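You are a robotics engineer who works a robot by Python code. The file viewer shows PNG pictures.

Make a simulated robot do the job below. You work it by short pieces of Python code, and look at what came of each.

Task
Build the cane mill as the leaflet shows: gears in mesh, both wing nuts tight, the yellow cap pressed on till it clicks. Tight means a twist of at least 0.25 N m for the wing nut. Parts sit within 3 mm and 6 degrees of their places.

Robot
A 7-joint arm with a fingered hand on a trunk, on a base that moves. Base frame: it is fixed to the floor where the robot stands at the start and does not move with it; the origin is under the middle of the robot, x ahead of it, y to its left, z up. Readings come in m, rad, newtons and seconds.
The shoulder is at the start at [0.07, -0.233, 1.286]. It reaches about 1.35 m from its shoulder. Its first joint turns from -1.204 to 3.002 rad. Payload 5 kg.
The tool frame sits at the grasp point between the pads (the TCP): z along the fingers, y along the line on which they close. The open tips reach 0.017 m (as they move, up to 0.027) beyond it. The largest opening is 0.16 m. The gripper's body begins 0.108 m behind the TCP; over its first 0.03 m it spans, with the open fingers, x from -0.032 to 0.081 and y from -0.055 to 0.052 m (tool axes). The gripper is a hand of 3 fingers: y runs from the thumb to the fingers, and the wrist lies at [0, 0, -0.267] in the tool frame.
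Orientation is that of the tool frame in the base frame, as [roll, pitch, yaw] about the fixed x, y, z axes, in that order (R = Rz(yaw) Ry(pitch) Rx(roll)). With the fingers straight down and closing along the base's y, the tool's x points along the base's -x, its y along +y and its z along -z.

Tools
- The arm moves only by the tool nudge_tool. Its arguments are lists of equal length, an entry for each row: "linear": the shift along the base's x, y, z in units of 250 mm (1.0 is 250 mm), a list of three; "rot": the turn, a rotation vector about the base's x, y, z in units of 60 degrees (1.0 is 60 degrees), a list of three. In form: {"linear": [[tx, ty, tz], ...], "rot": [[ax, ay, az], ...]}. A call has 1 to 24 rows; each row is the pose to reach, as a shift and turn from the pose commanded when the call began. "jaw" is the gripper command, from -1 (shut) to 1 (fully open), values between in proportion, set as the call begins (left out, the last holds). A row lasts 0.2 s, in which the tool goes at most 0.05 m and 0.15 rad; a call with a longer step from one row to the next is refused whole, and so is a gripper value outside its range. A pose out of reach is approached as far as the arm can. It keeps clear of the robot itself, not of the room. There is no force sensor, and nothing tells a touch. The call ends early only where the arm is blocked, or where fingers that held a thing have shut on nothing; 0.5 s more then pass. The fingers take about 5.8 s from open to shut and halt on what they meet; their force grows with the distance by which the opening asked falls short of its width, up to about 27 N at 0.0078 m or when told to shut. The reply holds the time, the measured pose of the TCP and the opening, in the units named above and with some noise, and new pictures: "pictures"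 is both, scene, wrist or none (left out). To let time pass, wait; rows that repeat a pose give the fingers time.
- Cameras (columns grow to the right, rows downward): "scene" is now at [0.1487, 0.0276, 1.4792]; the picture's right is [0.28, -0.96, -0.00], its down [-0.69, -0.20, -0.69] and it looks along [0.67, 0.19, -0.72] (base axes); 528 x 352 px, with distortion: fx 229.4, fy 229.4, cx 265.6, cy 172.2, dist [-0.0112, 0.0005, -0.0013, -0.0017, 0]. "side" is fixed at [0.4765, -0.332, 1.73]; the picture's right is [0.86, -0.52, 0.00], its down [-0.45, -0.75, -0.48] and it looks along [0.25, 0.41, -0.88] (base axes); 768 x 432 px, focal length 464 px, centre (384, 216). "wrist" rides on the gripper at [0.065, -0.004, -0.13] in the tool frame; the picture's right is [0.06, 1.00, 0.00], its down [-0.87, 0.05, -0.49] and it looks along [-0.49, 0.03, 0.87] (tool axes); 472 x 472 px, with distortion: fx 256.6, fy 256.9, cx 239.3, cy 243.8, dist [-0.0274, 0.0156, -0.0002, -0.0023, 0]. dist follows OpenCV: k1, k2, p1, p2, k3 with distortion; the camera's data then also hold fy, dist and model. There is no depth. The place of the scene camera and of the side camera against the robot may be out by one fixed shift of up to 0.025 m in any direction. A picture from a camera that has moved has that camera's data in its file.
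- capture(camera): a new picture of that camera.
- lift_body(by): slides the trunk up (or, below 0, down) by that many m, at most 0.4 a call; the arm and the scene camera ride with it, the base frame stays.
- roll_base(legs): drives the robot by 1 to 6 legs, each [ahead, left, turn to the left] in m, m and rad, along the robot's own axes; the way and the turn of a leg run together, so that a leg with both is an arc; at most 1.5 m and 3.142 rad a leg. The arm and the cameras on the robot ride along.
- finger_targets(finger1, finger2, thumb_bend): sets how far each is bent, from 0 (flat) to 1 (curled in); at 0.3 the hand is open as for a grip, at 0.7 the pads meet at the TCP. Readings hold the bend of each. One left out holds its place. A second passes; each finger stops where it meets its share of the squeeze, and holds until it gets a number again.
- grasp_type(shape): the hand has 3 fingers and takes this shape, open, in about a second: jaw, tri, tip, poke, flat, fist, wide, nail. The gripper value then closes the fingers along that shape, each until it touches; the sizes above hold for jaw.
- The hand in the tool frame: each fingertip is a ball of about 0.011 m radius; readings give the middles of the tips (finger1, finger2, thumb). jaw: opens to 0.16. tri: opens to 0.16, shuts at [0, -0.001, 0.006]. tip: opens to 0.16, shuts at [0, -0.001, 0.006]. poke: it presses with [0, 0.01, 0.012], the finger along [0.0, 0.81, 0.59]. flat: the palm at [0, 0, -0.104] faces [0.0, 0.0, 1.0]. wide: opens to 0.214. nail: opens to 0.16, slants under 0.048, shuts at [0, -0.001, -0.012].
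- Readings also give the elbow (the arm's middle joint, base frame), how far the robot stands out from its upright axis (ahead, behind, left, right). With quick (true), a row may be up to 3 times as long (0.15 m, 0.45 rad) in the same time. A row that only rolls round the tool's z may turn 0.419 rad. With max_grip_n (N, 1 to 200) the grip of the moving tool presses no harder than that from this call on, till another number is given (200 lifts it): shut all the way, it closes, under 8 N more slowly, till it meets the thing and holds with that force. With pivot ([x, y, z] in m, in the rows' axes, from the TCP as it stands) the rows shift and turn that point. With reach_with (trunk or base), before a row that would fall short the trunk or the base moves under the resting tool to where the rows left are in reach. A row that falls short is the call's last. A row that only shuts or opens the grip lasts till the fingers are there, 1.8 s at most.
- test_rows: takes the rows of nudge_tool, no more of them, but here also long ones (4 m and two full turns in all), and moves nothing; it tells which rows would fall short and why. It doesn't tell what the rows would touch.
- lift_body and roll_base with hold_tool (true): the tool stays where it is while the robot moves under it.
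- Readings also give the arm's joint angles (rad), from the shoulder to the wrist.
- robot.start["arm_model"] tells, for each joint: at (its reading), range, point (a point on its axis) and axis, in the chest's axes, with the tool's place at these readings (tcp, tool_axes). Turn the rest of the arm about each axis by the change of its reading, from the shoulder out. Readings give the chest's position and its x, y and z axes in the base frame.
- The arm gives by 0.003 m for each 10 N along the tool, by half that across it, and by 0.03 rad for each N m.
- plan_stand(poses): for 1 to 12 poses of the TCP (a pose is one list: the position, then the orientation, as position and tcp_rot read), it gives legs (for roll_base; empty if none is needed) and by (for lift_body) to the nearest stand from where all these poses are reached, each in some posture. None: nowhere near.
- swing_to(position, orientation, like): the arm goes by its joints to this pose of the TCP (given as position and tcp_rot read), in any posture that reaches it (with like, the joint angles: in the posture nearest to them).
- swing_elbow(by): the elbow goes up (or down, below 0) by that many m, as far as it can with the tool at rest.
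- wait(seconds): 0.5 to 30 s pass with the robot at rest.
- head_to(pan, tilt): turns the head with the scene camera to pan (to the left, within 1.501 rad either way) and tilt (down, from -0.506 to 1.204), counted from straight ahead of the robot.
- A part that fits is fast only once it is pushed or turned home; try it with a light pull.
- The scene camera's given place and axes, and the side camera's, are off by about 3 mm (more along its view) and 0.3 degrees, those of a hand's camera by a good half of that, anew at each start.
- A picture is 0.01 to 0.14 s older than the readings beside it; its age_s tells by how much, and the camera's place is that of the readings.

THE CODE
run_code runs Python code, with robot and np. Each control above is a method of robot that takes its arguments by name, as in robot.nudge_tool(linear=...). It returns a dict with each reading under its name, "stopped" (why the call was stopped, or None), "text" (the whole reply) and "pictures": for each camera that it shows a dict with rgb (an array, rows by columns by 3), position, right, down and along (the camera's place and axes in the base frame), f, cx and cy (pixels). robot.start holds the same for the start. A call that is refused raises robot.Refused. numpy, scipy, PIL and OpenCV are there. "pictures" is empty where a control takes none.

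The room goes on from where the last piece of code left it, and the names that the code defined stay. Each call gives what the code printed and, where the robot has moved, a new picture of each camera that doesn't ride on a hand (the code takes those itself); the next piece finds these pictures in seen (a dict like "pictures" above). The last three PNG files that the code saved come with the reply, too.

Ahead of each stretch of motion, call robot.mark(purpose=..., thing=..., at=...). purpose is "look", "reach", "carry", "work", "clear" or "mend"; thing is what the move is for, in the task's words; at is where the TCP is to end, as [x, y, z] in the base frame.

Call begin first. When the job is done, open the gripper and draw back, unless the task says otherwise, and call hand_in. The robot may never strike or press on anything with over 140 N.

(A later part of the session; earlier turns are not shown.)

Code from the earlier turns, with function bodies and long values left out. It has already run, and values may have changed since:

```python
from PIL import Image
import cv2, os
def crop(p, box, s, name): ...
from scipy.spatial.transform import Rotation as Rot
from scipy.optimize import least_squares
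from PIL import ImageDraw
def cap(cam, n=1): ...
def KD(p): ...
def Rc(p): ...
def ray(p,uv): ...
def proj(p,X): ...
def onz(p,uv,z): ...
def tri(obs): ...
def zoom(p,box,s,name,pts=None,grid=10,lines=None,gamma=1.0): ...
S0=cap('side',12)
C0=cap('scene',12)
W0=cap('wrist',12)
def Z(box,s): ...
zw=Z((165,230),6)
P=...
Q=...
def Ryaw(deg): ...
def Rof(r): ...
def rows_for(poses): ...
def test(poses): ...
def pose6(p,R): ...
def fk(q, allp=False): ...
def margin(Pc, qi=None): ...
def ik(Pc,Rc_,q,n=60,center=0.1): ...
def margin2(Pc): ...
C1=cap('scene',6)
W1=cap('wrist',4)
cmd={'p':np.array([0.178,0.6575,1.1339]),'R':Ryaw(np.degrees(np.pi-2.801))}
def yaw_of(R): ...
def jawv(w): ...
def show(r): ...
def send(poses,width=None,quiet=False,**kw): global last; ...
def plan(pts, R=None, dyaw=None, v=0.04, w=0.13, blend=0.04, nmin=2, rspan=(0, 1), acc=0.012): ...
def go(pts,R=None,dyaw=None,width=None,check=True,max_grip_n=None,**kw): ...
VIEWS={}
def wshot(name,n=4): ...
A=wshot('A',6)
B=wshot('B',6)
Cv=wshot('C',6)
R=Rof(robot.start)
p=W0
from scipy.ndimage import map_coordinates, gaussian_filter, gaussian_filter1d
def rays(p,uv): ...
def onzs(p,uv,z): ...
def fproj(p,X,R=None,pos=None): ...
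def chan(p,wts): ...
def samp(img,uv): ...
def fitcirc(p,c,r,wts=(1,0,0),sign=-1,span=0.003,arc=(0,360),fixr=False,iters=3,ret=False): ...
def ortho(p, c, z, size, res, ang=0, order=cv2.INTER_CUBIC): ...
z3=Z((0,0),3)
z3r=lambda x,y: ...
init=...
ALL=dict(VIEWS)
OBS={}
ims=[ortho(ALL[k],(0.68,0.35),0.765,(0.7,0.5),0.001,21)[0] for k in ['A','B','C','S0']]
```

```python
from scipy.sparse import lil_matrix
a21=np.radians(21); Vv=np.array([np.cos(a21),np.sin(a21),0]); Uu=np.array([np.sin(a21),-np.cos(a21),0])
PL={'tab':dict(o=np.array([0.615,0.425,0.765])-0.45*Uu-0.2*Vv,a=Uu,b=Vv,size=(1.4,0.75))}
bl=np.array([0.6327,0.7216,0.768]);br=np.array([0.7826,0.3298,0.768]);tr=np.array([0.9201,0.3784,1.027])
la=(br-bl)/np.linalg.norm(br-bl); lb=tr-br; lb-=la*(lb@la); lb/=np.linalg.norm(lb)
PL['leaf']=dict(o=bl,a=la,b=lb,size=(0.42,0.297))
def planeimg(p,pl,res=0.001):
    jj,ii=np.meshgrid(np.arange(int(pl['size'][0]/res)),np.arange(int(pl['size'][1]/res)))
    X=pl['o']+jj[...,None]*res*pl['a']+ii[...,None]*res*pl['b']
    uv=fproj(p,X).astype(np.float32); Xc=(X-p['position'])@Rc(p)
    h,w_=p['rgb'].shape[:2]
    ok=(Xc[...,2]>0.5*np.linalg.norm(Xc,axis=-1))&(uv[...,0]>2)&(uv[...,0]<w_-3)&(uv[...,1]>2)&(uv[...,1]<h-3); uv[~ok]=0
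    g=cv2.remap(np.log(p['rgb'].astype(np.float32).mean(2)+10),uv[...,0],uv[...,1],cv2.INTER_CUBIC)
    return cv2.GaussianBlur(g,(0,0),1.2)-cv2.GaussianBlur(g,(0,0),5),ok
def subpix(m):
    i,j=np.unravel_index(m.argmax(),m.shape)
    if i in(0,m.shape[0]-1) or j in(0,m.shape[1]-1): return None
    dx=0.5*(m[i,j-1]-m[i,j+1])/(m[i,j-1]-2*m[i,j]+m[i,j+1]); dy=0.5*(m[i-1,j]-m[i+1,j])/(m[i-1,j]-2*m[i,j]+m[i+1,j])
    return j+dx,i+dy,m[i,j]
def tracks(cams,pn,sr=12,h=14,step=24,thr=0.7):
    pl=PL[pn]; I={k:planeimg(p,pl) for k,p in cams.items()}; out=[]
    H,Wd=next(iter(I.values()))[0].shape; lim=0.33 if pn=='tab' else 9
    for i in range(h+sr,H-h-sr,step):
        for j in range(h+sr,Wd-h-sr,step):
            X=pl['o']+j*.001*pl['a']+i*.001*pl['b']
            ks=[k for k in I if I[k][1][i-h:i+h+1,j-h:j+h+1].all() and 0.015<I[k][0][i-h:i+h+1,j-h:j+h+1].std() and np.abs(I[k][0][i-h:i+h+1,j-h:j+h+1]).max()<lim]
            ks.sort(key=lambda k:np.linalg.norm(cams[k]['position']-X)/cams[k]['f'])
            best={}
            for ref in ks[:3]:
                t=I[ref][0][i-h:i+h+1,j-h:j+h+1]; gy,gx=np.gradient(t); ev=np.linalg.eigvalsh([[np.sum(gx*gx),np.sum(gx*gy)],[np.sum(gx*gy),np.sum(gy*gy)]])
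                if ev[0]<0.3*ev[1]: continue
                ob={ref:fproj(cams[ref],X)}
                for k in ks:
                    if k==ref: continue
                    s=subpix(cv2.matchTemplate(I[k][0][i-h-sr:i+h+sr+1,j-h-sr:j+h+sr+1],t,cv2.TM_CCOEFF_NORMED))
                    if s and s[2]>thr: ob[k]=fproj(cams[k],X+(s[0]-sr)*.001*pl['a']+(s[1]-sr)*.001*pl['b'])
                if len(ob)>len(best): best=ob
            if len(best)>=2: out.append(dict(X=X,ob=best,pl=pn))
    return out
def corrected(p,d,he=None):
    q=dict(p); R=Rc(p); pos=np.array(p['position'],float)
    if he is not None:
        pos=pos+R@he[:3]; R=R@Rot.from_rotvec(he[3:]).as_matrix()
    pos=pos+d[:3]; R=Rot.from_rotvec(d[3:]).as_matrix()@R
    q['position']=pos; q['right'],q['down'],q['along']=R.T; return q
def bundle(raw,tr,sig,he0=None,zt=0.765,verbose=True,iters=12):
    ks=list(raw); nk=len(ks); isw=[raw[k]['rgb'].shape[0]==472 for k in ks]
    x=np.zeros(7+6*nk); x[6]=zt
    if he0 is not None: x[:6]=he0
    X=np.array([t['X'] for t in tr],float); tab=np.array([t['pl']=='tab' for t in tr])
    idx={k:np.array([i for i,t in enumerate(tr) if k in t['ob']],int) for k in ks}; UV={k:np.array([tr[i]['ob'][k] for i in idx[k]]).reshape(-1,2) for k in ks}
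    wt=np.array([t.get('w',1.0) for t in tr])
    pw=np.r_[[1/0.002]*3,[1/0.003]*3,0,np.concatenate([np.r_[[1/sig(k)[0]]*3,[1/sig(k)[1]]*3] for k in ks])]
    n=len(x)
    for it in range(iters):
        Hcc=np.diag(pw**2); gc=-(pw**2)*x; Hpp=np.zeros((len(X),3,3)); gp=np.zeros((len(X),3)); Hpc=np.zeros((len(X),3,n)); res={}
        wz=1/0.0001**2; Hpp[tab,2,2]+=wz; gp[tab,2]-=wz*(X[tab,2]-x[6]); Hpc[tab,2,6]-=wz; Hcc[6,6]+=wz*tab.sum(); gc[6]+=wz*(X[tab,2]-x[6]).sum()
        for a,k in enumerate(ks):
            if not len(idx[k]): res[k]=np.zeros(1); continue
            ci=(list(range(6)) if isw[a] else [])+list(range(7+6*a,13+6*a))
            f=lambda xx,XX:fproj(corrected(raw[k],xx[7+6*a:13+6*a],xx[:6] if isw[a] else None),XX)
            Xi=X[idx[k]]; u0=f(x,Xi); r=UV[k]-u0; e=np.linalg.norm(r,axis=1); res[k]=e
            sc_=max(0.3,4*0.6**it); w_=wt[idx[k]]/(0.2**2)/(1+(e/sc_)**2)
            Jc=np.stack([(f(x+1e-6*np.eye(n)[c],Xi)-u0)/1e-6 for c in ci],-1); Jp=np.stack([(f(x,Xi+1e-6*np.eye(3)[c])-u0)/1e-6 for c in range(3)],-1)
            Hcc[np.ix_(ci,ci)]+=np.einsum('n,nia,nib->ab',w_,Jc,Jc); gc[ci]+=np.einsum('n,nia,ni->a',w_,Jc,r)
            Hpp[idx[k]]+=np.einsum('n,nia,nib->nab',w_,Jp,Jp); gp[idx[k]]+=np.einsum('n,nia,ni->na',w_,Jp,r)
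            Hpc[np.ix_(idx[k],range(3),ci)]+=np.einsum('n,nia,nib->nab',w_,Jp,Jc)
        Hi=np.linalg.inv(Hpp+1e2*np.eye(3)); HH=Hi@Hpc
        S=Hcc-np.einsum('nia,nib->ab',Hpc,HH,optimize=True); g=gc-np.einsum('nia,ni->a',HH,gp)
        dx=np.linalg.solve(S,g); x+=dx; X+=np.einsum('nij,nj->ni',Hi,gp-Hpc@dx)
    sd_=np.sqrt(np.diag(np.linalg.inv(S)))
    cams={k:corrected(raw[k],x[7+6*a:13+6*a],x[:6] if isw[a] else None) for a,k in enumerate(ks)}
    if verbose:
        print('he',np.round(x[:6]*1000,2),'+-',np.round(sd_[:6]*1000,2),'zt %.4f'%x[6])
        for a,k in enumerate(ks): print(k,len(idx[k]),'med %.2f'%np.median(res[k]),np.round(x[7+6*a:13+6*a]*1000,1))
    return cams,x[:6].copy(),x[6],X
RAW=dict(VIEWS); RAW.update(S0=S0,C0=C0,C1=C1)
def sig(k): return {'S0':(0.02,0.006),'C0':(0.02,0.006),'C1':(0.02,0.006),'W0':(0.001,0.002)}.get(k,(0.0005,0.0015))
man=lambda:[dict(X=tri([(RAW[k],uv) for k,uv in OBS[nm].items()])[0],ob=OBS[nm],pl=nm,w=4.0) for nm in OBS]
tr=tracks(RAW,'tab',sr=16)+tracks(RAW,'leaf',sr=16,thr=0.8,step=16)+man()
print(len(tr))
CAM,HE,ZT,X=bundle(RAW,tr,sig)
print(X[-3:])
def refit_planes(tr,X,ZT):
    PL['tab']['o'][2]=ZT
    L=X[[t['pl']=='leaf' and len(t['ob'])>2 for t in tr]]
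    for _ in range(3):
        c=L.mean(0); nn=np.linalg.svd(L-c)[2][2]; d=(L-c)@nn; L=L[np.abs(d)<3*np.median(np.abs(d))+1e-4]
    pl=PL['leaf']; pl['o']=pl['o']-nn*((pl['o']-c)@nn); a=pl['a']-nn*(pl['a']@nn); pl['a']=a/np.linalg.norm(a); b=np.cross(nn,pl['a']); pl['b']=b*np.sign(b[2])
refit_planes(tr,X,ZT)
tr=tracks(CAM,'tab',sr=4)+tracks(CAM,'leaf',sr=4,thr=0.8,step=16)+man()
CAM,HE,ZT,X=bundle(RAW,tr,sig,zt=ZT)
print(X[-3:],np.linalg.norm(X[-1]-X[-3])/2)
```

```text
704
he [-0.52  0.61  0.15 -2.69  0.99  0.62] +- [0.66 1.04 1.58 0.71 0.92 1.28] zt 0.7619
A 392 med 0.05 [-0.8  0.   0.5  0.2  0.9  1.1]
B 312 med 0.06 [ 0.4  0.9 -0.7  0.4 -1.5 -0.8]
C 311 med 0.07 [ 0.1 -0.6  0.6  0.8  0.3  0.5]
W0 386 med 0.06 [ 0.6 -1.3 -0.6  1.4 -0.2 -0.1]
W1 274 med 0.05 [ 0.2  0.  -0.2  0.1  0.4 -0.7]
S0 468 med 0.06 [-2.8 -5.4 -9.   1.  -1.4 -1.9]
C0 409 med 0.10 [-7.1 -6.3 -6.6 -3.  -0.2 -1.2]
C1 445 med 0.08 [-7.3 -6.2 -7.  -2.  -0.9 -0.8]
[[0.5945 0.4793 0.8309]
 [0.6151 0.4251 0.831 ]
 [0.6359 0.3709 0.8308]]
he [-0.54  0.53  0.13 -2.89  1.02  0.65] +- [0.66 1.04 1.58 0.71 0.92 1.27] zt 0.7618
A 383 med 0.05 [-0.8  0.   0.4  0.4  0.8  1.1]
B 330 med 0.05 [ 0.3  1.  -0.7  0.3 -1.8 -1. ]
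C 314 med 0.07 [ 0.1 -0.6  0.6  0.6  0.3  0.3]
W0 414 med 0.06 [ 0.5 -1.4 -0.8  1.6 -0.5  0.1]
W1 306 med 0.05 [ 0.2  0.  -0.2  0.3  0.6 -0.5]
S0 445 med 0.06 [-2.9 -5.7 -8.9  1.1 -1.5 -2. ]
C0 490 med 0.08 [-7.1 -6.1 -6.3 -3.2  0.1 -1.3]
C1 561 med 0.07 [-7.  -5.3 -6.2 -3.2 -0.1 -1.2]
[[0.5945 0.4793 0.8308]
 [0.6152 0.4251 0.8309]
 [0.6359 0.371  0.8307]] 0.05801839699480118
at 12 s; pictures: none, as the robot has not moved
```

```python
MC=X[-3:].mean(0); d=X[-1]-X[-3]; ANG=np.degrees(np.arctan2(d[0],-d[1])); print(MC,ANG)
Vv=np.array([np.cos(np.radians(ANG)),np.sin(np.radians(ANG)),0]); Uu=np.array([Vv[1],-Vv[0],0])
def M(u,v,z): return np.r_[(MC+u*Uu+v*Vv)[:2],z]
def toM(X): d=np.array(X)-MC; return np.array([d@Uu,d@Vv,X[2]])
QX={}
for k,v in Q.items():
    QX[k],e=tri([(CAM['S0'],v[0]),(CAM['C0'],v[1])]); print(k,QX[k],toM(QX[k]),e)
def circ3(ks,c,r,**kw):
    c=np.array(c,float)
    for it in range(2):
        ob=[];rs=[]
        for k in ks:
            cc,rr,e=fitcirc(CAM[k],c,r,**kw); ob.append((CAM[k],fproj(CAM[k],cc))); rs.append((round(rr*1000,2),round(e,2)))
        c,e=tri(ob)
    return c,rs,e
print(circ3(['B','C','S0'],QX['r1face'],0.025,wts=(0,0,1),sign=-1))
print(circ3(['C','S0','C1'],QX['r2face'],0.025,wts=(0,0,1),sign=-1))
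def oview(p,c,z,size=0.06,res=0.0001,ang=None,gamma=1.0,shapes=(),tick=0.005):
    ang=ANG if ang is None else ang
    size=(size,size) if np.isscalar(size) else size
    a=ortho(p,c,z,size,res,ang)[0]; a=(255*(a/255.)**gamma).astype(np.uint8); im=Image.fromarray(a); d=ImageDraw.Draw(im); w_,h=im.size
    for t in np.arange(-60,61):
        x=w_/2+t*tick/res; y=h/2-t*tick/res
        d.line([(x,0),(x,5)],fill=(255,255,0)); d.line([(0,y),(5,y)],fill=(255,255,0))
        if t%2==0: d.text((x-5,6),'%d'%round(t*tick*1000),fill=(255,255,0)); d.text((7,y-5),'%d'%round(t*tick*1000),fill=(255,255,0))
    d.line([(w_/2-4,h/2),(w_/2+4,h/2)],fill=(0,255,255)); d.line([(w_/2,h/2-4),(w_/2,h/2+4)],fill=(0,255,255))
    aa=np.radians(ang); vv=np.array([np.cos(aa),np.sin(aa)]); uu=np.array([np.sin(aa),-np.cos(aa)])
    for S in shapes:
        Y=onzs(p,fproj(p,np.array(S)),z)[:,:2]-np.array(c[:2]); d.line([(w_/2+y@uu/res,h/2-y@vv/res) for y in Y],fill=(0,255,255))
    return im
def tile(ims,name,cols=None):
    cols=cols or len(ims); w_=max(i.width for i in ims); h=max(i.height for i in ims); o=Image.new('RGB',(w_*cols,h*int(np.ceil(len(ims)/cols))))
    for n,i in enumerate(ims): o.paste(i,((n%cols)*w_,(n//cols)*h))
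    o.save(name)
def circle(c,r,n=48): a=np.linspace(0,2*np.pi,n+1); return np.array(c)+r*np.c_[np.cos(a),np.sin(a),0*a]
t1=tri([(CAM['C'],z3(633,517)),(CAM['S0'],Q['r1top'][0])]); print(t1)
tile([oview(CAM['C'],t1[0],t1[0][2],0.05),oview(CAM['C'],QX['g1'],QX['g1'][2],0.08,0.00016),oview(CAM['C'],QX['n1'],QX['n1'][2],0.06,0.00012)],'a.png')
p=CAM['C']; rd=p['read']; L=[]
Tc=np.array([0.065,-0.004,-0.13]); RTC=Rot.from_rotvec([-0.4131,-0.3873,1.472]).as_matrix()
def toolcam(he):
    q=dict(W0); q['position']=Tc.copy(); q['right'],q['down'],q['along']=RTC.T; return corrected(q,np.zeros(6),he)
def sphere(p,c,r):
    d=np.array(c)-p['position']; D=np.linalg.norm(d); d/=D; a=np.cross(d,[0,1,0.1]); a/=np.linalg.norm(a); b=np.cross(d,a); t=np.linspace(0,2*np.pi,49)
    return fproj(p,np.array(c)+r/np.sqrt(1-(r/D)**2)*(np.cos(t)[:,None]*a+np.sin(t)[:,None]*b))
zoom(p,(90,170,400,300),4.5,'b.png',lines=[sphere(toolcam(HE),t,0.011) for t in rd['fingertips']])
```

```text
[0.6152 0.4251 0.8308] 20.904681965322634
r1top [0.8238 0.221  0.9217] [0.2651 0.122  0.9217] [array([-0.01, -0.12]), array([0.04, 0.05])]
r2top [0.8573 0.1264 0.9524] [0.3655 0.1196 0.9524] [array([-0.02, -0.24]), array([0.08, 0.11])]
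r3top [0.8948 0.0336 0.9219] [0.4656 0.1215 0.9219] [array([0.  , 0.13]), array([-0.04, -0.06])]
r1face [0.8236 0.2201 0.88  ] [0.2659 0.1216 0.88  ] [array([-0.04, -0.36]), array([0.12, 0.16])]
r2face [0.8585 0.1266 0.88  ] [0.3657 0.1208 0.88  ] [array([-0.01, -0.23]), array([0.08, 0.1 ])]
r3face [0.8923 0.0333 0.8814] [0.4649 0.119  0.8814] [array([-0.01, -0.25]), array([0.08, 0.1 ])]
g1 [0.7287 0.1482 0.7967] [0.2993 0.0072 0.7967] [array([0.  , 0.01]), array([-0., -0.])]
g2 [0.7537 0.0453 0.7977] [ 0.4043 -0.0062  0.7977] [array([-0.  ,  0.07]), array([-0.02, -0.03])]
g3 [ 0.857  -0.1203  0.7967] [0.5958 0.0313 0.7967] [array([ 0.  , -0.01]), array([0., 0.])]
n1 [0.6551 0.1421 0.7834] [ 0.2787 -0.0637  0.7834] [array([ 0. , -0.1]), array([0.04, 0.05])]
n2 [ 0.7193 -0.2304  0.7853] [ 0.6496 -0.1367  0.7853] [array([ 0.01, -0.13]), array([0.05, 0.06])]
h1 [0.6136 0.1082 0.7971] [ 0.2955 -0.1146  0.7971] [array([ 0.  , -0.05]), array([0.02, 0.03])]
h2 [0.6409 0.0322 0.7977] [ 0.3762 -0.1162  0.7977] [array([-0.  ,  0.07]), array([-0.02, -0.03])]
h3 [ 0.6609 -0.022   0.7979] [ 0.434  -0.1168  0.7979] [array([-0.01,  0.1 ]), array([-0.04, -0.05])]
h4 [ 0.6814 -0.0762  0.7963] [ 0.492  -0.1171  0.7963] [array([-0.,  0.]), array([-0., -0.])]
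h5 [ 0.7085 -0.1516  0.7967] [ 0.5721 -0.1187  0.7967] [array([-0.  ,  0.02]), array([-0.01, -0.01])]
crank [ 0.7445 -0.0958  0.7903] [ 0.5327 -0.0651  0.7903] [array([ 0.01, -0.22]), array([0.08, 0.1 ])]
knob [ 0.7849 -0.2024  0.8476] [ 0.6467 -0.0654  0.8476] [array([-0.01,  0.15]), array([-0.06, -0.06])]
cap [ 0.945  -0.0138  0.7903] [0.5277 0.1515 0.7903] [array([0.  , 0.06]), array([-0.02, -0.03])]
plateTL [ 0.9283 -0.0678  0.8655] [0.5722 0.1165 0.8655] [array([0.  , 0.05]), array([-0.02, -0.02])]
plateTR [ 0.9521 -0.131   0.8647] [0.6398 0.1162 0.8647] [array([-0.  ,  0.29]), array([-0.09, -0.11])]
bFL [0.5214 0.1636 0.769 ] [ 0.2109 -0.181   0.769 ] [array([-0.04,  0.65]), array([-0.25, -0.36])]
bFR [ 0.6873 -0.2871  0.7718] [ 0.6911 -0.1868  0.7718] [array([ 0.03, -0.27]), array([0.11, 0.12])]
bBR [ 1.024  -0.1644  0.7735] [0.6966 0.1715 0.7735] [array([-0.  ,  0.25]), array([-0.08, -0.09])]
(array([0.824 , 0.2201, 0.879 ]), [(np.float64(26.62), np.float64(0.67)), (np.float64(27.3), np.float64(0.33)), (np.float64(27.86), np.float64(0.25))], [array([0.99, 0.33]), array([ 0.38, -0.48]), array([ 0.16, -0.33])])
(array([0.8589, 0.1272, 0.8763]), [(np.float64(26.93), np.float64(0.27)), (np.float64(27.84), np.float64(0.25)), (np.float64(28.07), np.float64(0.51))], [array([ 0.04, -1.06]), array([-0.09, -0.01]), array([-0.12,  0.01])])
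(array([0.8241, 0.2214, 0.9208]), [array([-0.  , -0.01]), array([-0., -0.])])
at 12 s; pictures: a.png, b.png
```

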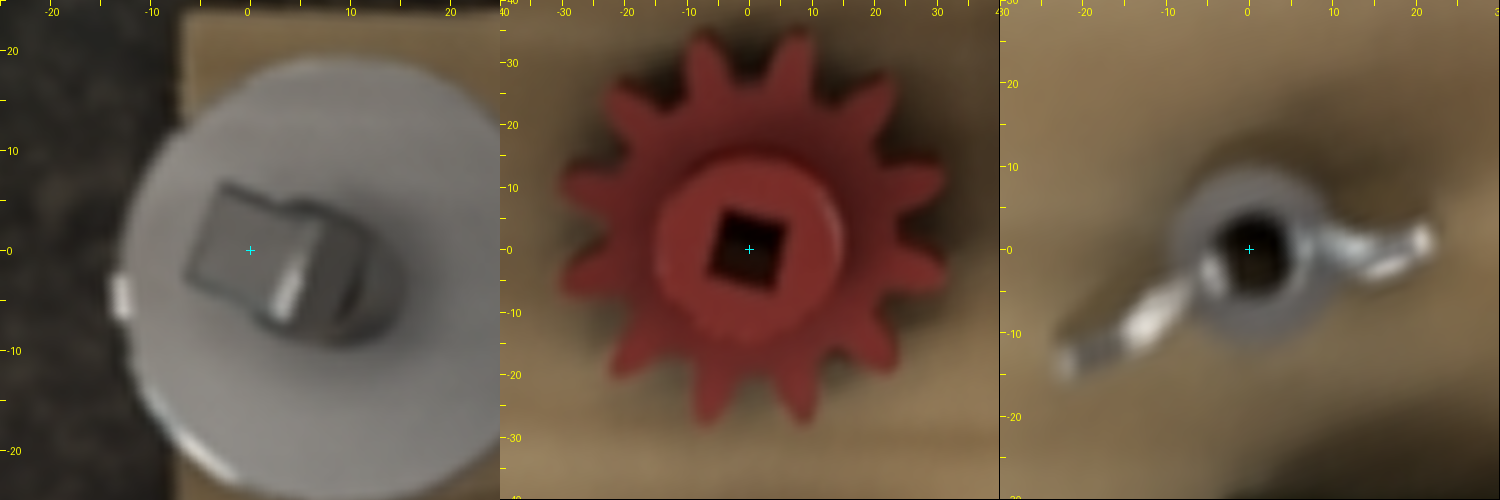

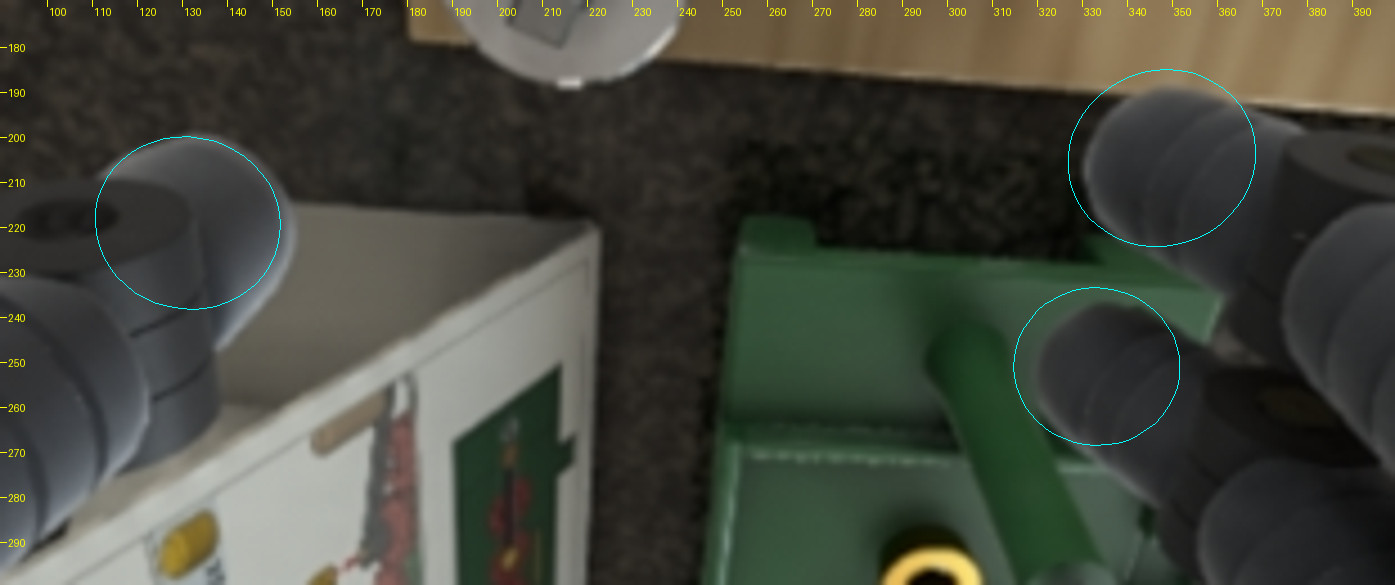

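```python
print(circ3(['B','C','S0'],[0.824,0.221,0.879],0.023,wts=(-0.5,0,1),sign=-1,span=0.002))
def aview(p,c,half,shapes=(),px=600,gamma=0.8):
    # virtual camera that looks straight at c, world z up
    d=np.array(c)-p['position']; D=np.linalg.norm(d); d/=D; rt=np.cross(d,[0,0,1]); rt/=np.linalg.norm(rt); dn=np.cross(d,rt)
    t=(np.arange(px)-px/2+0.5)/(px/2)*half; X=np.array(c)+t[None,:,None]*rt+t[:,None,None]*dn
    uv=fproj(p,X).astype(np.float32); a=cv2.remap(p['rgb'],uv[...,0],uv[...,1],cv2.INTER_CUBIC); im=Image.fromarray((255*(a/255.)**gamma).astype(np.uint8)); dr=ImageDraw.Draw(im)
    for S in shapes:
        Y=np.array(S)-p['position']; Y=Y/(Y@d)[:,None]*D; dr.line([(px/2+y@rt/half*px/2,px/2+y@dn/half*px/2) for y in Y],fill=(0,255,255))
    im.back=lambda x,y:fproj(p,np.array(c)+(x-px/2)/(px/2)*half*rt+(y-px/2)/(px/2)*half*dn)
    return im
r1=np.array([0.8241,0.2214])
sh=[circle([*r1,0.879],0.023),circle([*r1,0.799],0.025),circle([*r1,0.789],0.025)]
sR=tri([(CAM['B'],z3(638,383)),(CAM['C'],z3(1006,962)),(CAM['W0'],zw(124,758))]);print(sR,toM(sR[0]))
sL=tri([(CAM['B'],z3(987,1055)),(CAM['A'],z3r(472,580)),(CAM['W0'],zw(1013,572))]);print(sL,toM(sL[0]))
def post(u): return [circle(M(u,0,0.946),0.005),circle(M(u,0,0.916),0.010),circle(M(u,0,0.916),0.005),circle(M(u,0,0.812),0.012)]
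tile([aview(CAM['B'],[*r1,0.84],0.06,sh,470),aview(CAM['C1'],[*r1,0.85],0.08,sh,470),aview(CAM['W0'],[*r1,0.85],0.08,sh,470),
 aview(CAM['C'],M(0.139,0,0.925),0.025,post(0.139),470),aview(CAM['B'],M(0.139,0,0.925),0.025,post(0.139),470),aview(CAM['W0'],M(0.139,0,0.925),0.025,post(0.139),470),
 aview(CAM['A'],M(-0.139,0,0.925),0.025,post(-0.139),470),aview(CAM['B'],M(-0.139,0,0.925),0.025,post(-0.139),470),oview(CAM['B'],M(0.058,0,0.83),0.8308,0.047)],'a.png',3)
```

```text
(array([0.8213, 0.2206, 0.8793]), [(np.float64(21.69), np.float64(0.61)), (np.float64(24.03), np.float64(0.6)), (np.float64(25.31), np.float64(0.4))], [array([ 0.38, -0.67]), array([-0.15,  0.9 ]), array([ 0.31, -0.02])])
(array([0.6641, 0.2953, 0.9485]), [array([0.04, 0.53]), array([ 0.36, -0.42]), array([0.05, 0.12])]) [ 0.1388 -0.0007  0.9485]
(array([0.5657, 0.5548, 0.9482]), [array([-0.13,  0.4 ]), array([0.27, 0.13]), array([-0.38, -0.27])]) [-0.1387  0.      0.9482]
at 12 s; pictures: a.png
```

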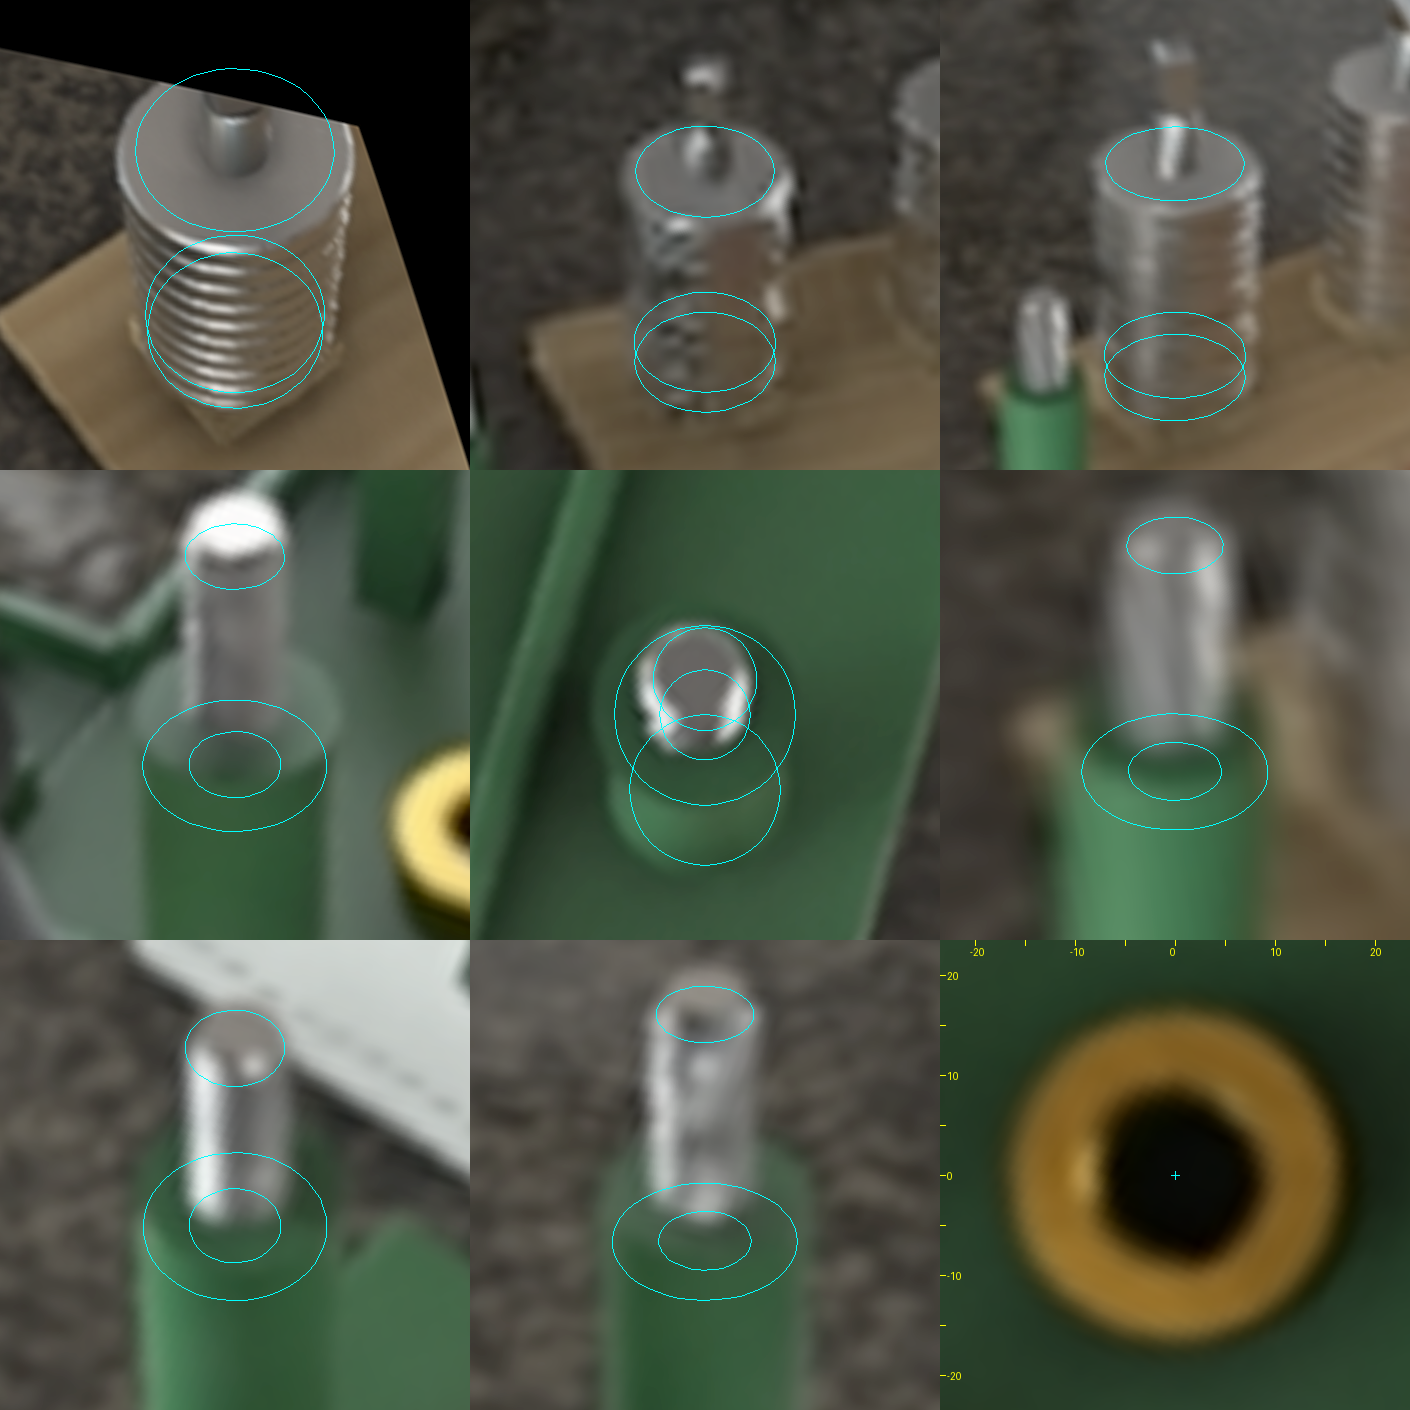

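```python
robot.mark(purpose='reach', thing='first side roller', at=[0.824,0.221,0.856])
go([(0.8245,0.2214,0.945),(0.8245,0.2214,0.856)],Ryaw(110),v=0.03,width=0.075)
p=wshot('D',4)
def cw(p): return corrected(p,np.zeros(6),HE)
def tcp_of(p,he=None):
    # TCP pose that goes with a (corrected) wrist picture
    tc=toolcam(HE if he is None else he); R=Rc(p)@Rc(tc).T; return p['position']-R@tc['position'],R
CAM['D']=cw(p); print(tcp_of(CAM['D']))
zoom(p,(0,0,472,472),2.5,'a.png',grid=0,lines=[fproj(CAM['D'],circle([*r1,0.879],0.027))])
oview(CAM['D'],[*r1,0],0.9208,0.03,0.00005).save('b.png')
```

```text
t 15.0 stop None p [0.8246 0.2205 0.8565] err mm [ 0.1 -0.9  0.5] yaw 110.0 rerr mrad [-1.1  0.2 -0.3] w 0.0745 q [ 1.88  0.65 -2.19  1.8  -1.11  0.14 -0.47]
(array([0.8244, 0.2206, 0.8571]), array([[ 0.3412, -0.94  ,  0.0003],
       [-0.94  , -0.3412, -0.0023],
       [ 0.0023,  0.0006, -1.    ]]))
at 15 s; pictures: scene, side, a.png, b.png
```

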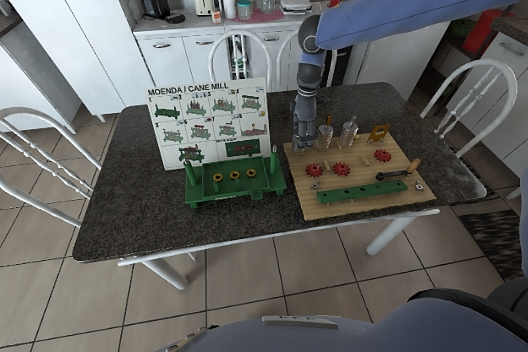

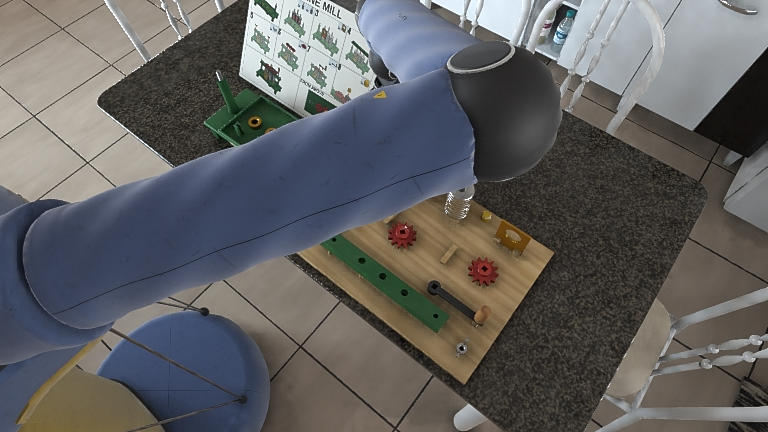

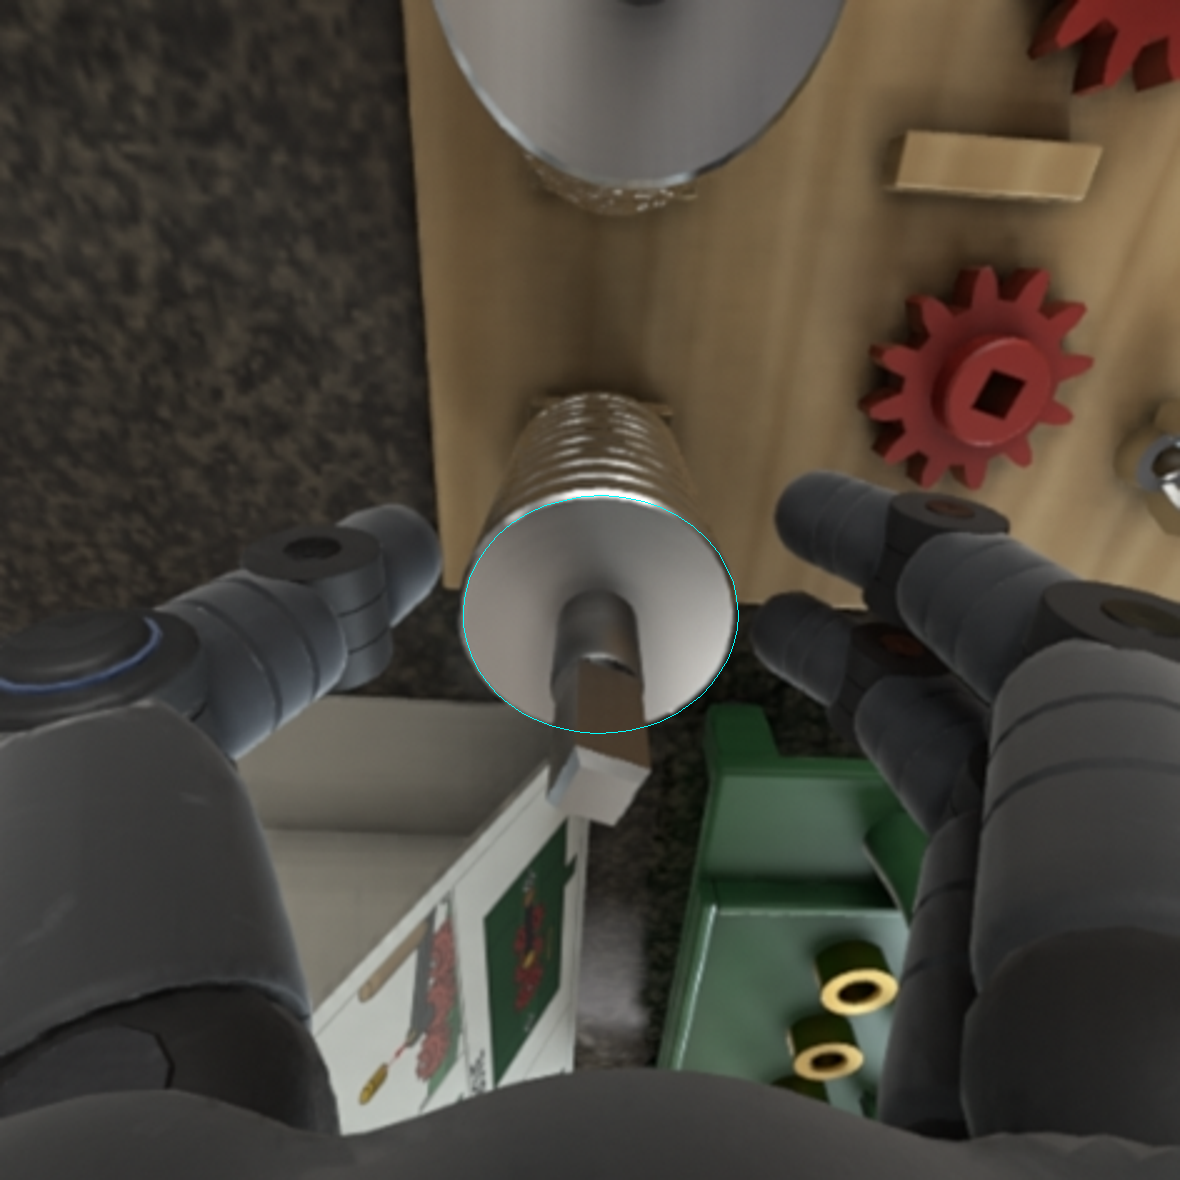

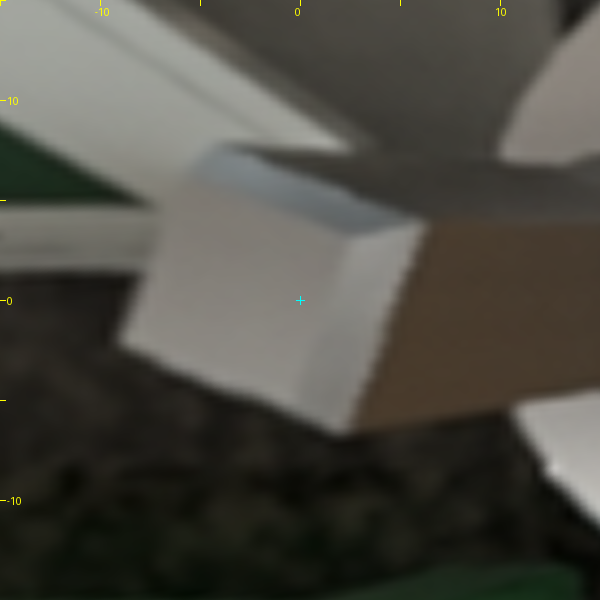

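```python
def grip(width,n=1,**kw): return send([(cmd['p'].copy(),cmd['R'].copy())]*n,width=width,**kw)
r=grip(0.0); print(r['fingertips'],r['bend'])
p=wshot('D2',4); CAM['D2']=cw(p)
zoom(p,(100,130,380,380),4,'a.png',grid=0,lines=[fproj(CAM['D2'],circle([*r1,0.879],0.027))])
```

```text
t 17.1 stop None p [0.8247 0.2206 0.8561] err mm [ 0.2 -0.8  0.1] yaw 109.9 rerr mrad [-1.1  0.2 -2.3] w 0.0462 q [ 1.88  0.65 -2.19  1.8  -1.11  0.14 -0.47]
[[0.015, 0.0298, 0.0065], [-0.0148, 0.0299, 0.0057], [-0.0002, -0.0371, 0.0053]] [0.61, 0.6, 0.57]
at 17 s; pictures: scene, side, a.png
```

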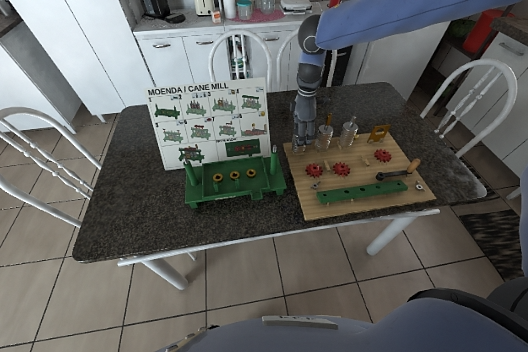

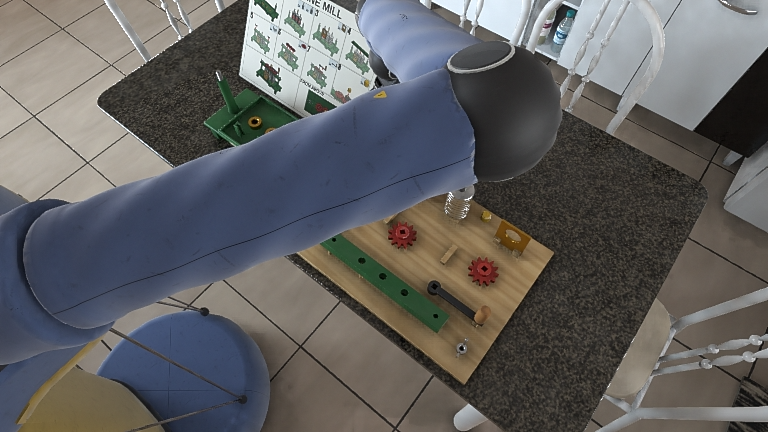

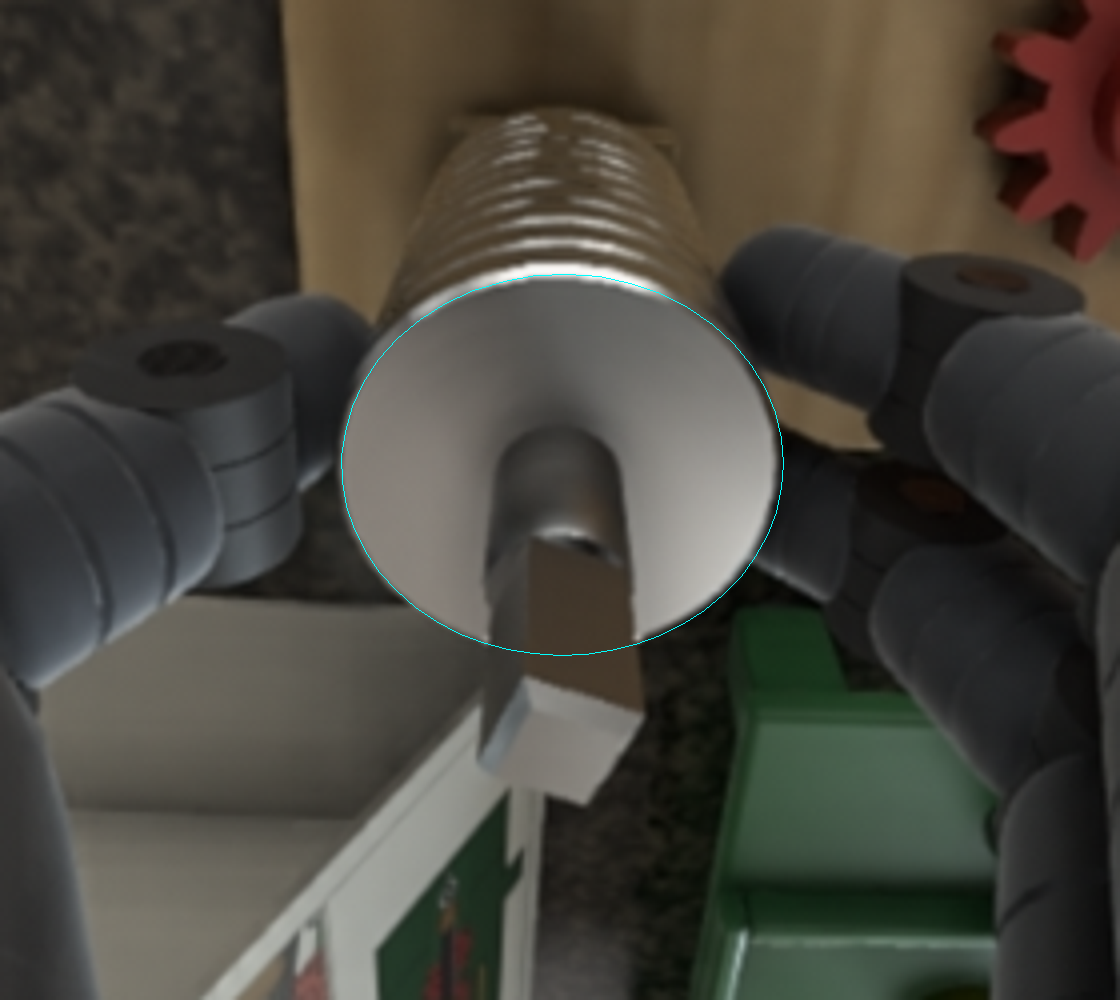

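```python
robot.mark(purpose='carry', thing='first side roller', at=M(-0.058,0,0.894).tolist())
p0=cmd['p'].copy()
go([np.r_[p0[:2],0.98],M(-0.058,0,0.98),M(-0.058,0,0.93)],Ryaw(115.5),v=0.035,acc=0.007)
p=wshot('E',4); CAM['E']=cw(p); print(tcp_of(CAM['E']), last['fingertips'])
def carry(Xw,pa,pb):
    # world points fixed to the hand, from picture pa to picture pb
    return (np.array(Xw)-pa['position'])@Rc(pa)@Rc(pb).T+pb['position']
sh=[circle([*r1,0.879],0.027),circle([*r1,0.795],0.027)]
a=zoom(CAM['D2'],(150,130,330,350),4,'a.png',grid=0,lines=[fproj(CAM['D2'],s) for s in sh]); b=zoom(p,(150,130,330,350),4,'a.png',grid=0,lines=[fproj(CAM['D2'],s) for s in sh]); tile([a,b],'a.png')
dC=np.r_[CAM['C1']['position']-C1['position'],Rot.from_matrix(Rc(CAM['C1'])@Rc(C1).T).as_rotvec()]
s=corrected(cap('scene',6),dC)
aview(s,M(-0.058,0,0.88),0.1,[carry(x,CAM['D2'],CAM['E']) for x in sh]+[circle(M(u,0,0.8308),0.016) for u in(-0.058,0,0.058)],800).save('b.png')
```

```text
t 21.3 stop None p [0.5946 0.4791 0.9299] err mm [ 0.1 -0.2 -0.1] yaw 115.3 rerr mrad [ 2.1  0.3 -3.3] w 0.0456 q [ 1.9   0.23 -1.96  1.97 -1.16  0.18  0.04]
(array([0.5944, 0.4774, 0.9301]), array([[ 0.4276, -0.904 ,  0.0019],
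       [-0.904 , -0.4276,  0.001 ],
       [-0.0001, -0.0021, -1.    ]])) [[0.015, 0.0298, 0.0065], [-0.0148, 0.0299, 0.0057], [-0.0002, -0.0371, 0.0053]]
at 21 s; pictures: scene, side, a.png, b.png
```

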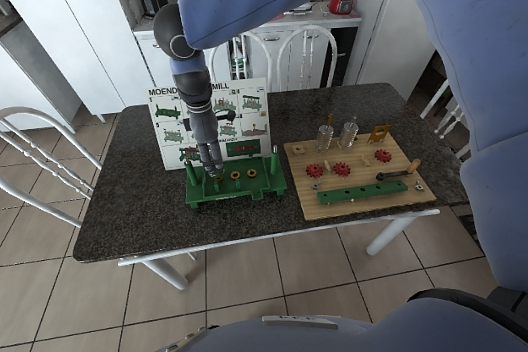

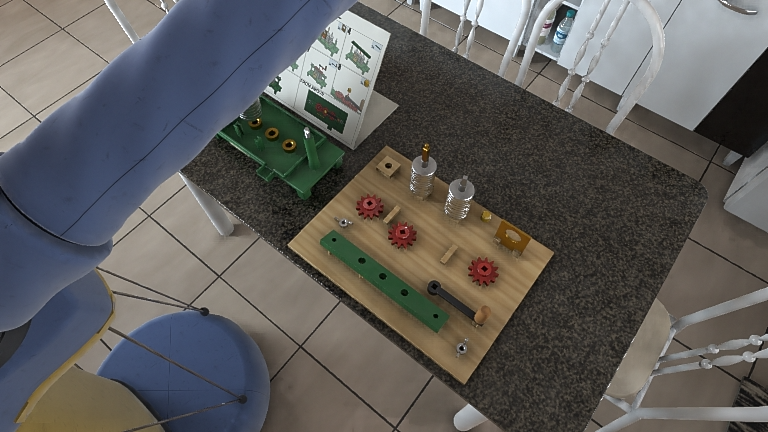

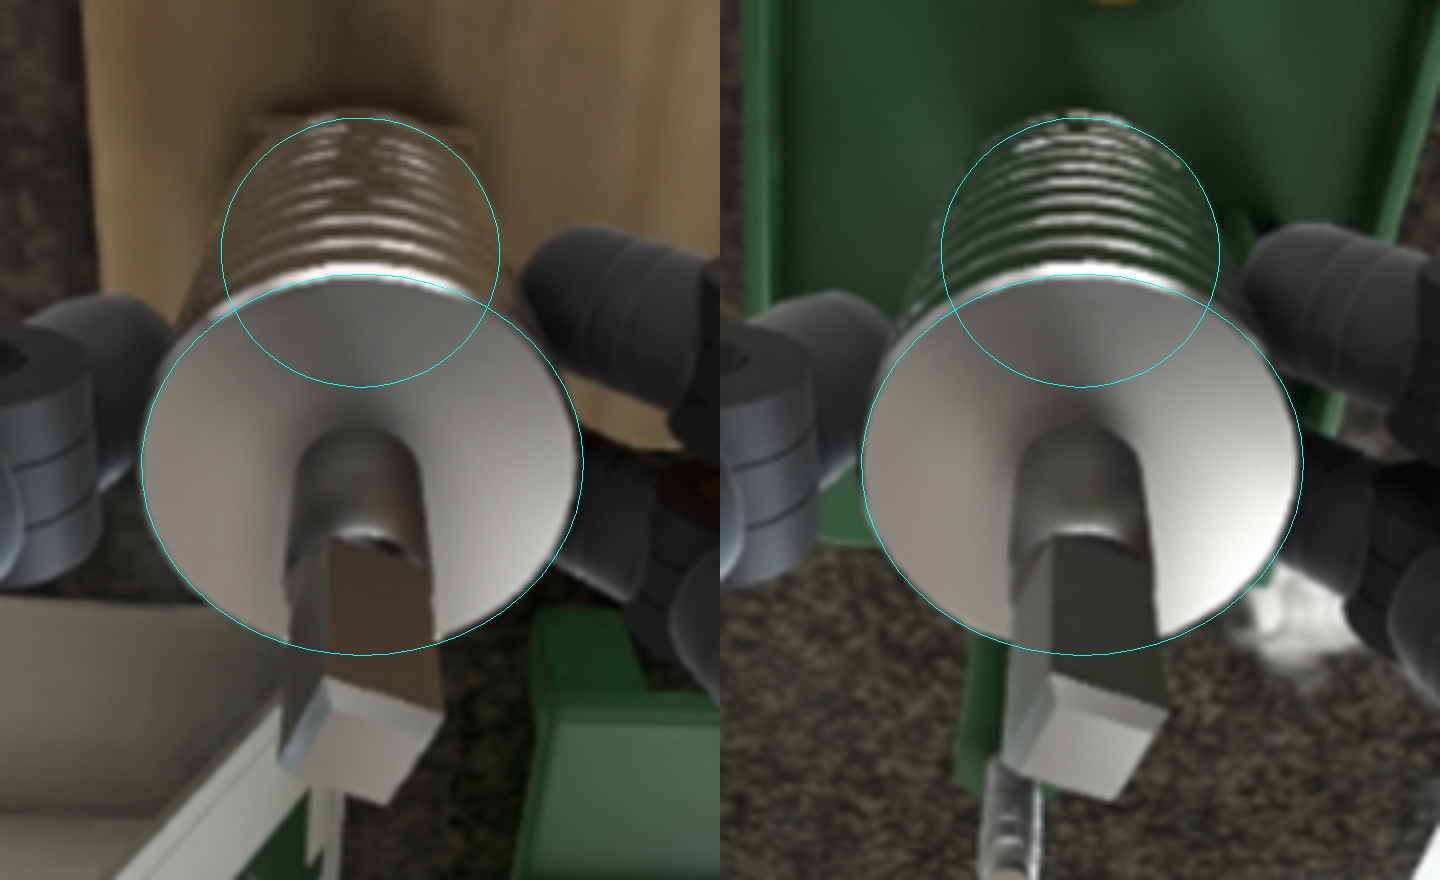

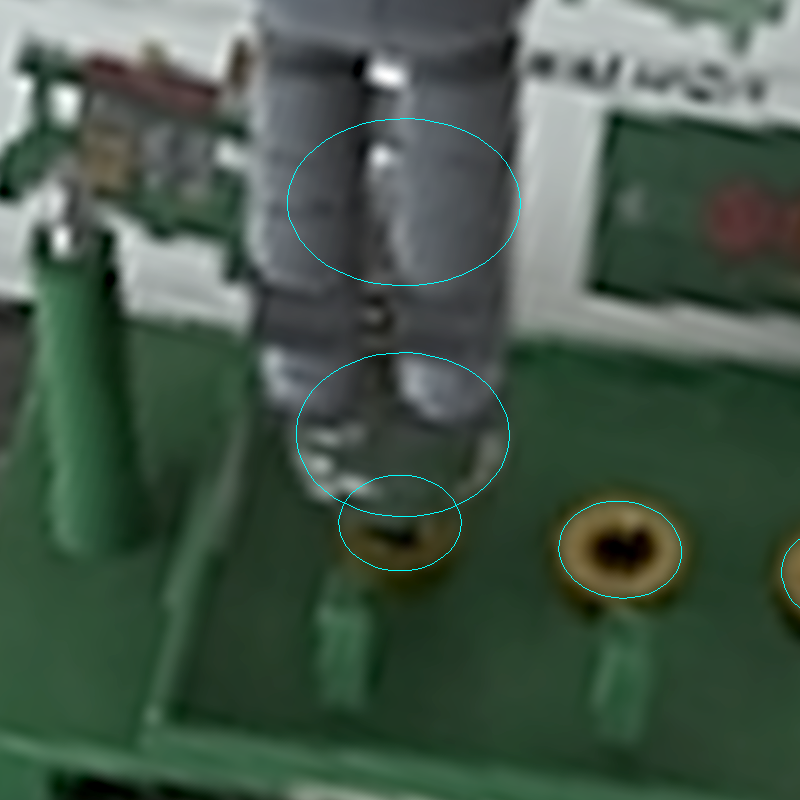

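```python
def buildmap(tr,X):
    global MAP
    cache={}; MAP={'tab':[],'leaf':[]}; h=14
    for t,x in zip(tr,X):
        pn=t['pl']
        if pn not in MAP: continue
        if max(np.linalg.norm(fproj(CAM[k],x)-uv) for k,uv in list(t['ob'].items())[:2])>0.4: continue
        ref=next(iter(t['ob'])); pl=PL[pn]
        if (ref,pn) not in cache: cache[ref,pn]=planeimg(CAM[ref],pl)[0]
        j=int(round((t['X']-pl['o'])@pl['a']*1000)); i=int(round((t['X']-pl['o'])@pl['b']*1000))
        MAP[pn].append((i,j,cache[ref,pn][i-h:i+h+1,j-h:j+h+1].copy()))
def locate(p,verbose=True,s=(0.0007,0.0015),start=None):
    q0_=cw(p) if start is None else start; q=q0_; h=14; x0=np.zeros(6)
    for sr in (7,3):
        Xs=[];U=[]
        for pn,L in MAP.items():
            pl=PL[pn]; I,ok=planeimg(q,pl)
            for i,j,t in L:
                if i-h-sr<0 or j-h-sr<0 or not ok[i-h:i+h+1,j-h:j+h+1].all(): continue
                m=subpix(cv2.matchTemplate(I[i-h-sr:i+h+sr+1,j-h-sr:j+h+sr+1],t,cv2.TM_CCOEFF_NORMED))
                if m and m[2]>0.75:
                    Xp=pl['o']+j*.001*pl['a']+i*.001*pl['b']; Xs.append(Xp); U.append(fproj(q,Xp+(m[0]-sr)*.001*pl['a']+(m[1]-sr)*.001*pl['b']))
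        if len(Xs)<4: print('locate: few points',len(Xs)); return q0_
        Xs=np.array(Xs);U=np.array(U); w_=np.ones(len(Xs))
        for it in range(4):
            so=least_squares(lambda x:np.r_[((fproj(corrected(q0_,x),Xs)-U)*w_[:,None]).ravel()/0.2,x[:3]/s[0],x[3:]/s[1]],x0,x_scale=1e-3); x0=so.x
            e=np.linalg.norm(fproj(corrected(q0_,x0),Xs)-U,axis=1); w_=1/np.sqrt(1+(e/0.3)**2)
        q=corrected(q0_,x0)
    if verbose:
        msg='locate n %d med %.2f d'%(len(Xs),np.median(e))
        if start is None:
            P_,R_=tcp_of(q); print(msg,np.round(x0*1000,1),'| tcpM',np.round(toM(P_)*1000,1),'tcp-cmd',np.round((P_-p['cmd'][0])*1000,1),'rot',np.round(Rot.from_matrix(R_@p['cmd'][1].T).as_rotvec()*1000,1))
        else: print(msg,np.round(x0*1000,1))
    return q
buildmap(tr,X); print({k:len(v) for k,v in MAP.items()})
for k in ['D','D2','E']: CAM[k]=locate(VIEWS[k])
print(fitcirc(CAM['E'],M(0,0,0.8308),0.016),M(0,0,0.8308),fitcirc(CAM['E'],M(0.058,0,0.8308),0.016),M(0.058,0,0.8308))
dS=np.r_[CAM['S0']['position']-S0['position'],Rot.from_matrix(Rc(CAM['S0'])@Rc(S0).T).as_rotvec()]
sd1=corrected(cap('side',6),dS)
hole=fitcirc(sd1,[*r1,0.792],0.008,sign=1); print(hole)
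for z in (0.879,0.772): print(toM(carry([*r1,z],CAM['D2'],CAM['E'])))
zoom(VIEWS['E'],(0,0,472,472),2,'a.png',grid=0)
aview(sd1,M(-0.058,0,0.85),0.06,[carry(circle([*r1,z],rr),CAM['D2'],CAM['E']) for z,rr in[(0.792,0.027),(0.774,0.007)]],600).save('b.png')
```

```text
{'tab': 436, 'leaf': 251}
locate n 39 med 0.15 d [-0.5 -0.7 -0.9  1.6  1.9  0.8] | tcpM [265.9 121.5 856.3] tcp-cmd [-0.9 -1.3  0.3] rot [-0.7  1.7 -0.1]
locate n 39 med 0.23 d [-0.4 -0.8 -1.   2.   1.9  0.9] | tcpM [266.  121.8 855.8] tcp-cmd [-0.6 -1.3 -0.2] rot [-0.5  1.3 -0.7]
locate n 124 med 0.12 d [-0.5  1.  -0.1  1.7  1.9  0.1] | tcpM [-57.6  -1.  930.2] tcp-cmd [-0.8 -0.7  0.2] rot [ 2.7  0.1 -3.2]
(array([0.6152, 0.4251, 0.8308]), np.float64(0.016143045856556817), np.float64(0.047697406197694595)) [0.6152 0.4251 0.8308] (array([0.6358, 0.3708, 0.8308]), np.float64(0.016135212845040773), np.float64(0.07062038583887514)) [0.6359 0.371  0.8308]
(array([0.8227, 0.2185, 0.792 ]), np.float64(0.00829423116190113), np.float64(0.15557172085508414))
[-0.0587 -0.0005  0.9533]
[-0.059  -0.0003  0.8463]
at 21 s; pictures: a.png, b.png
```

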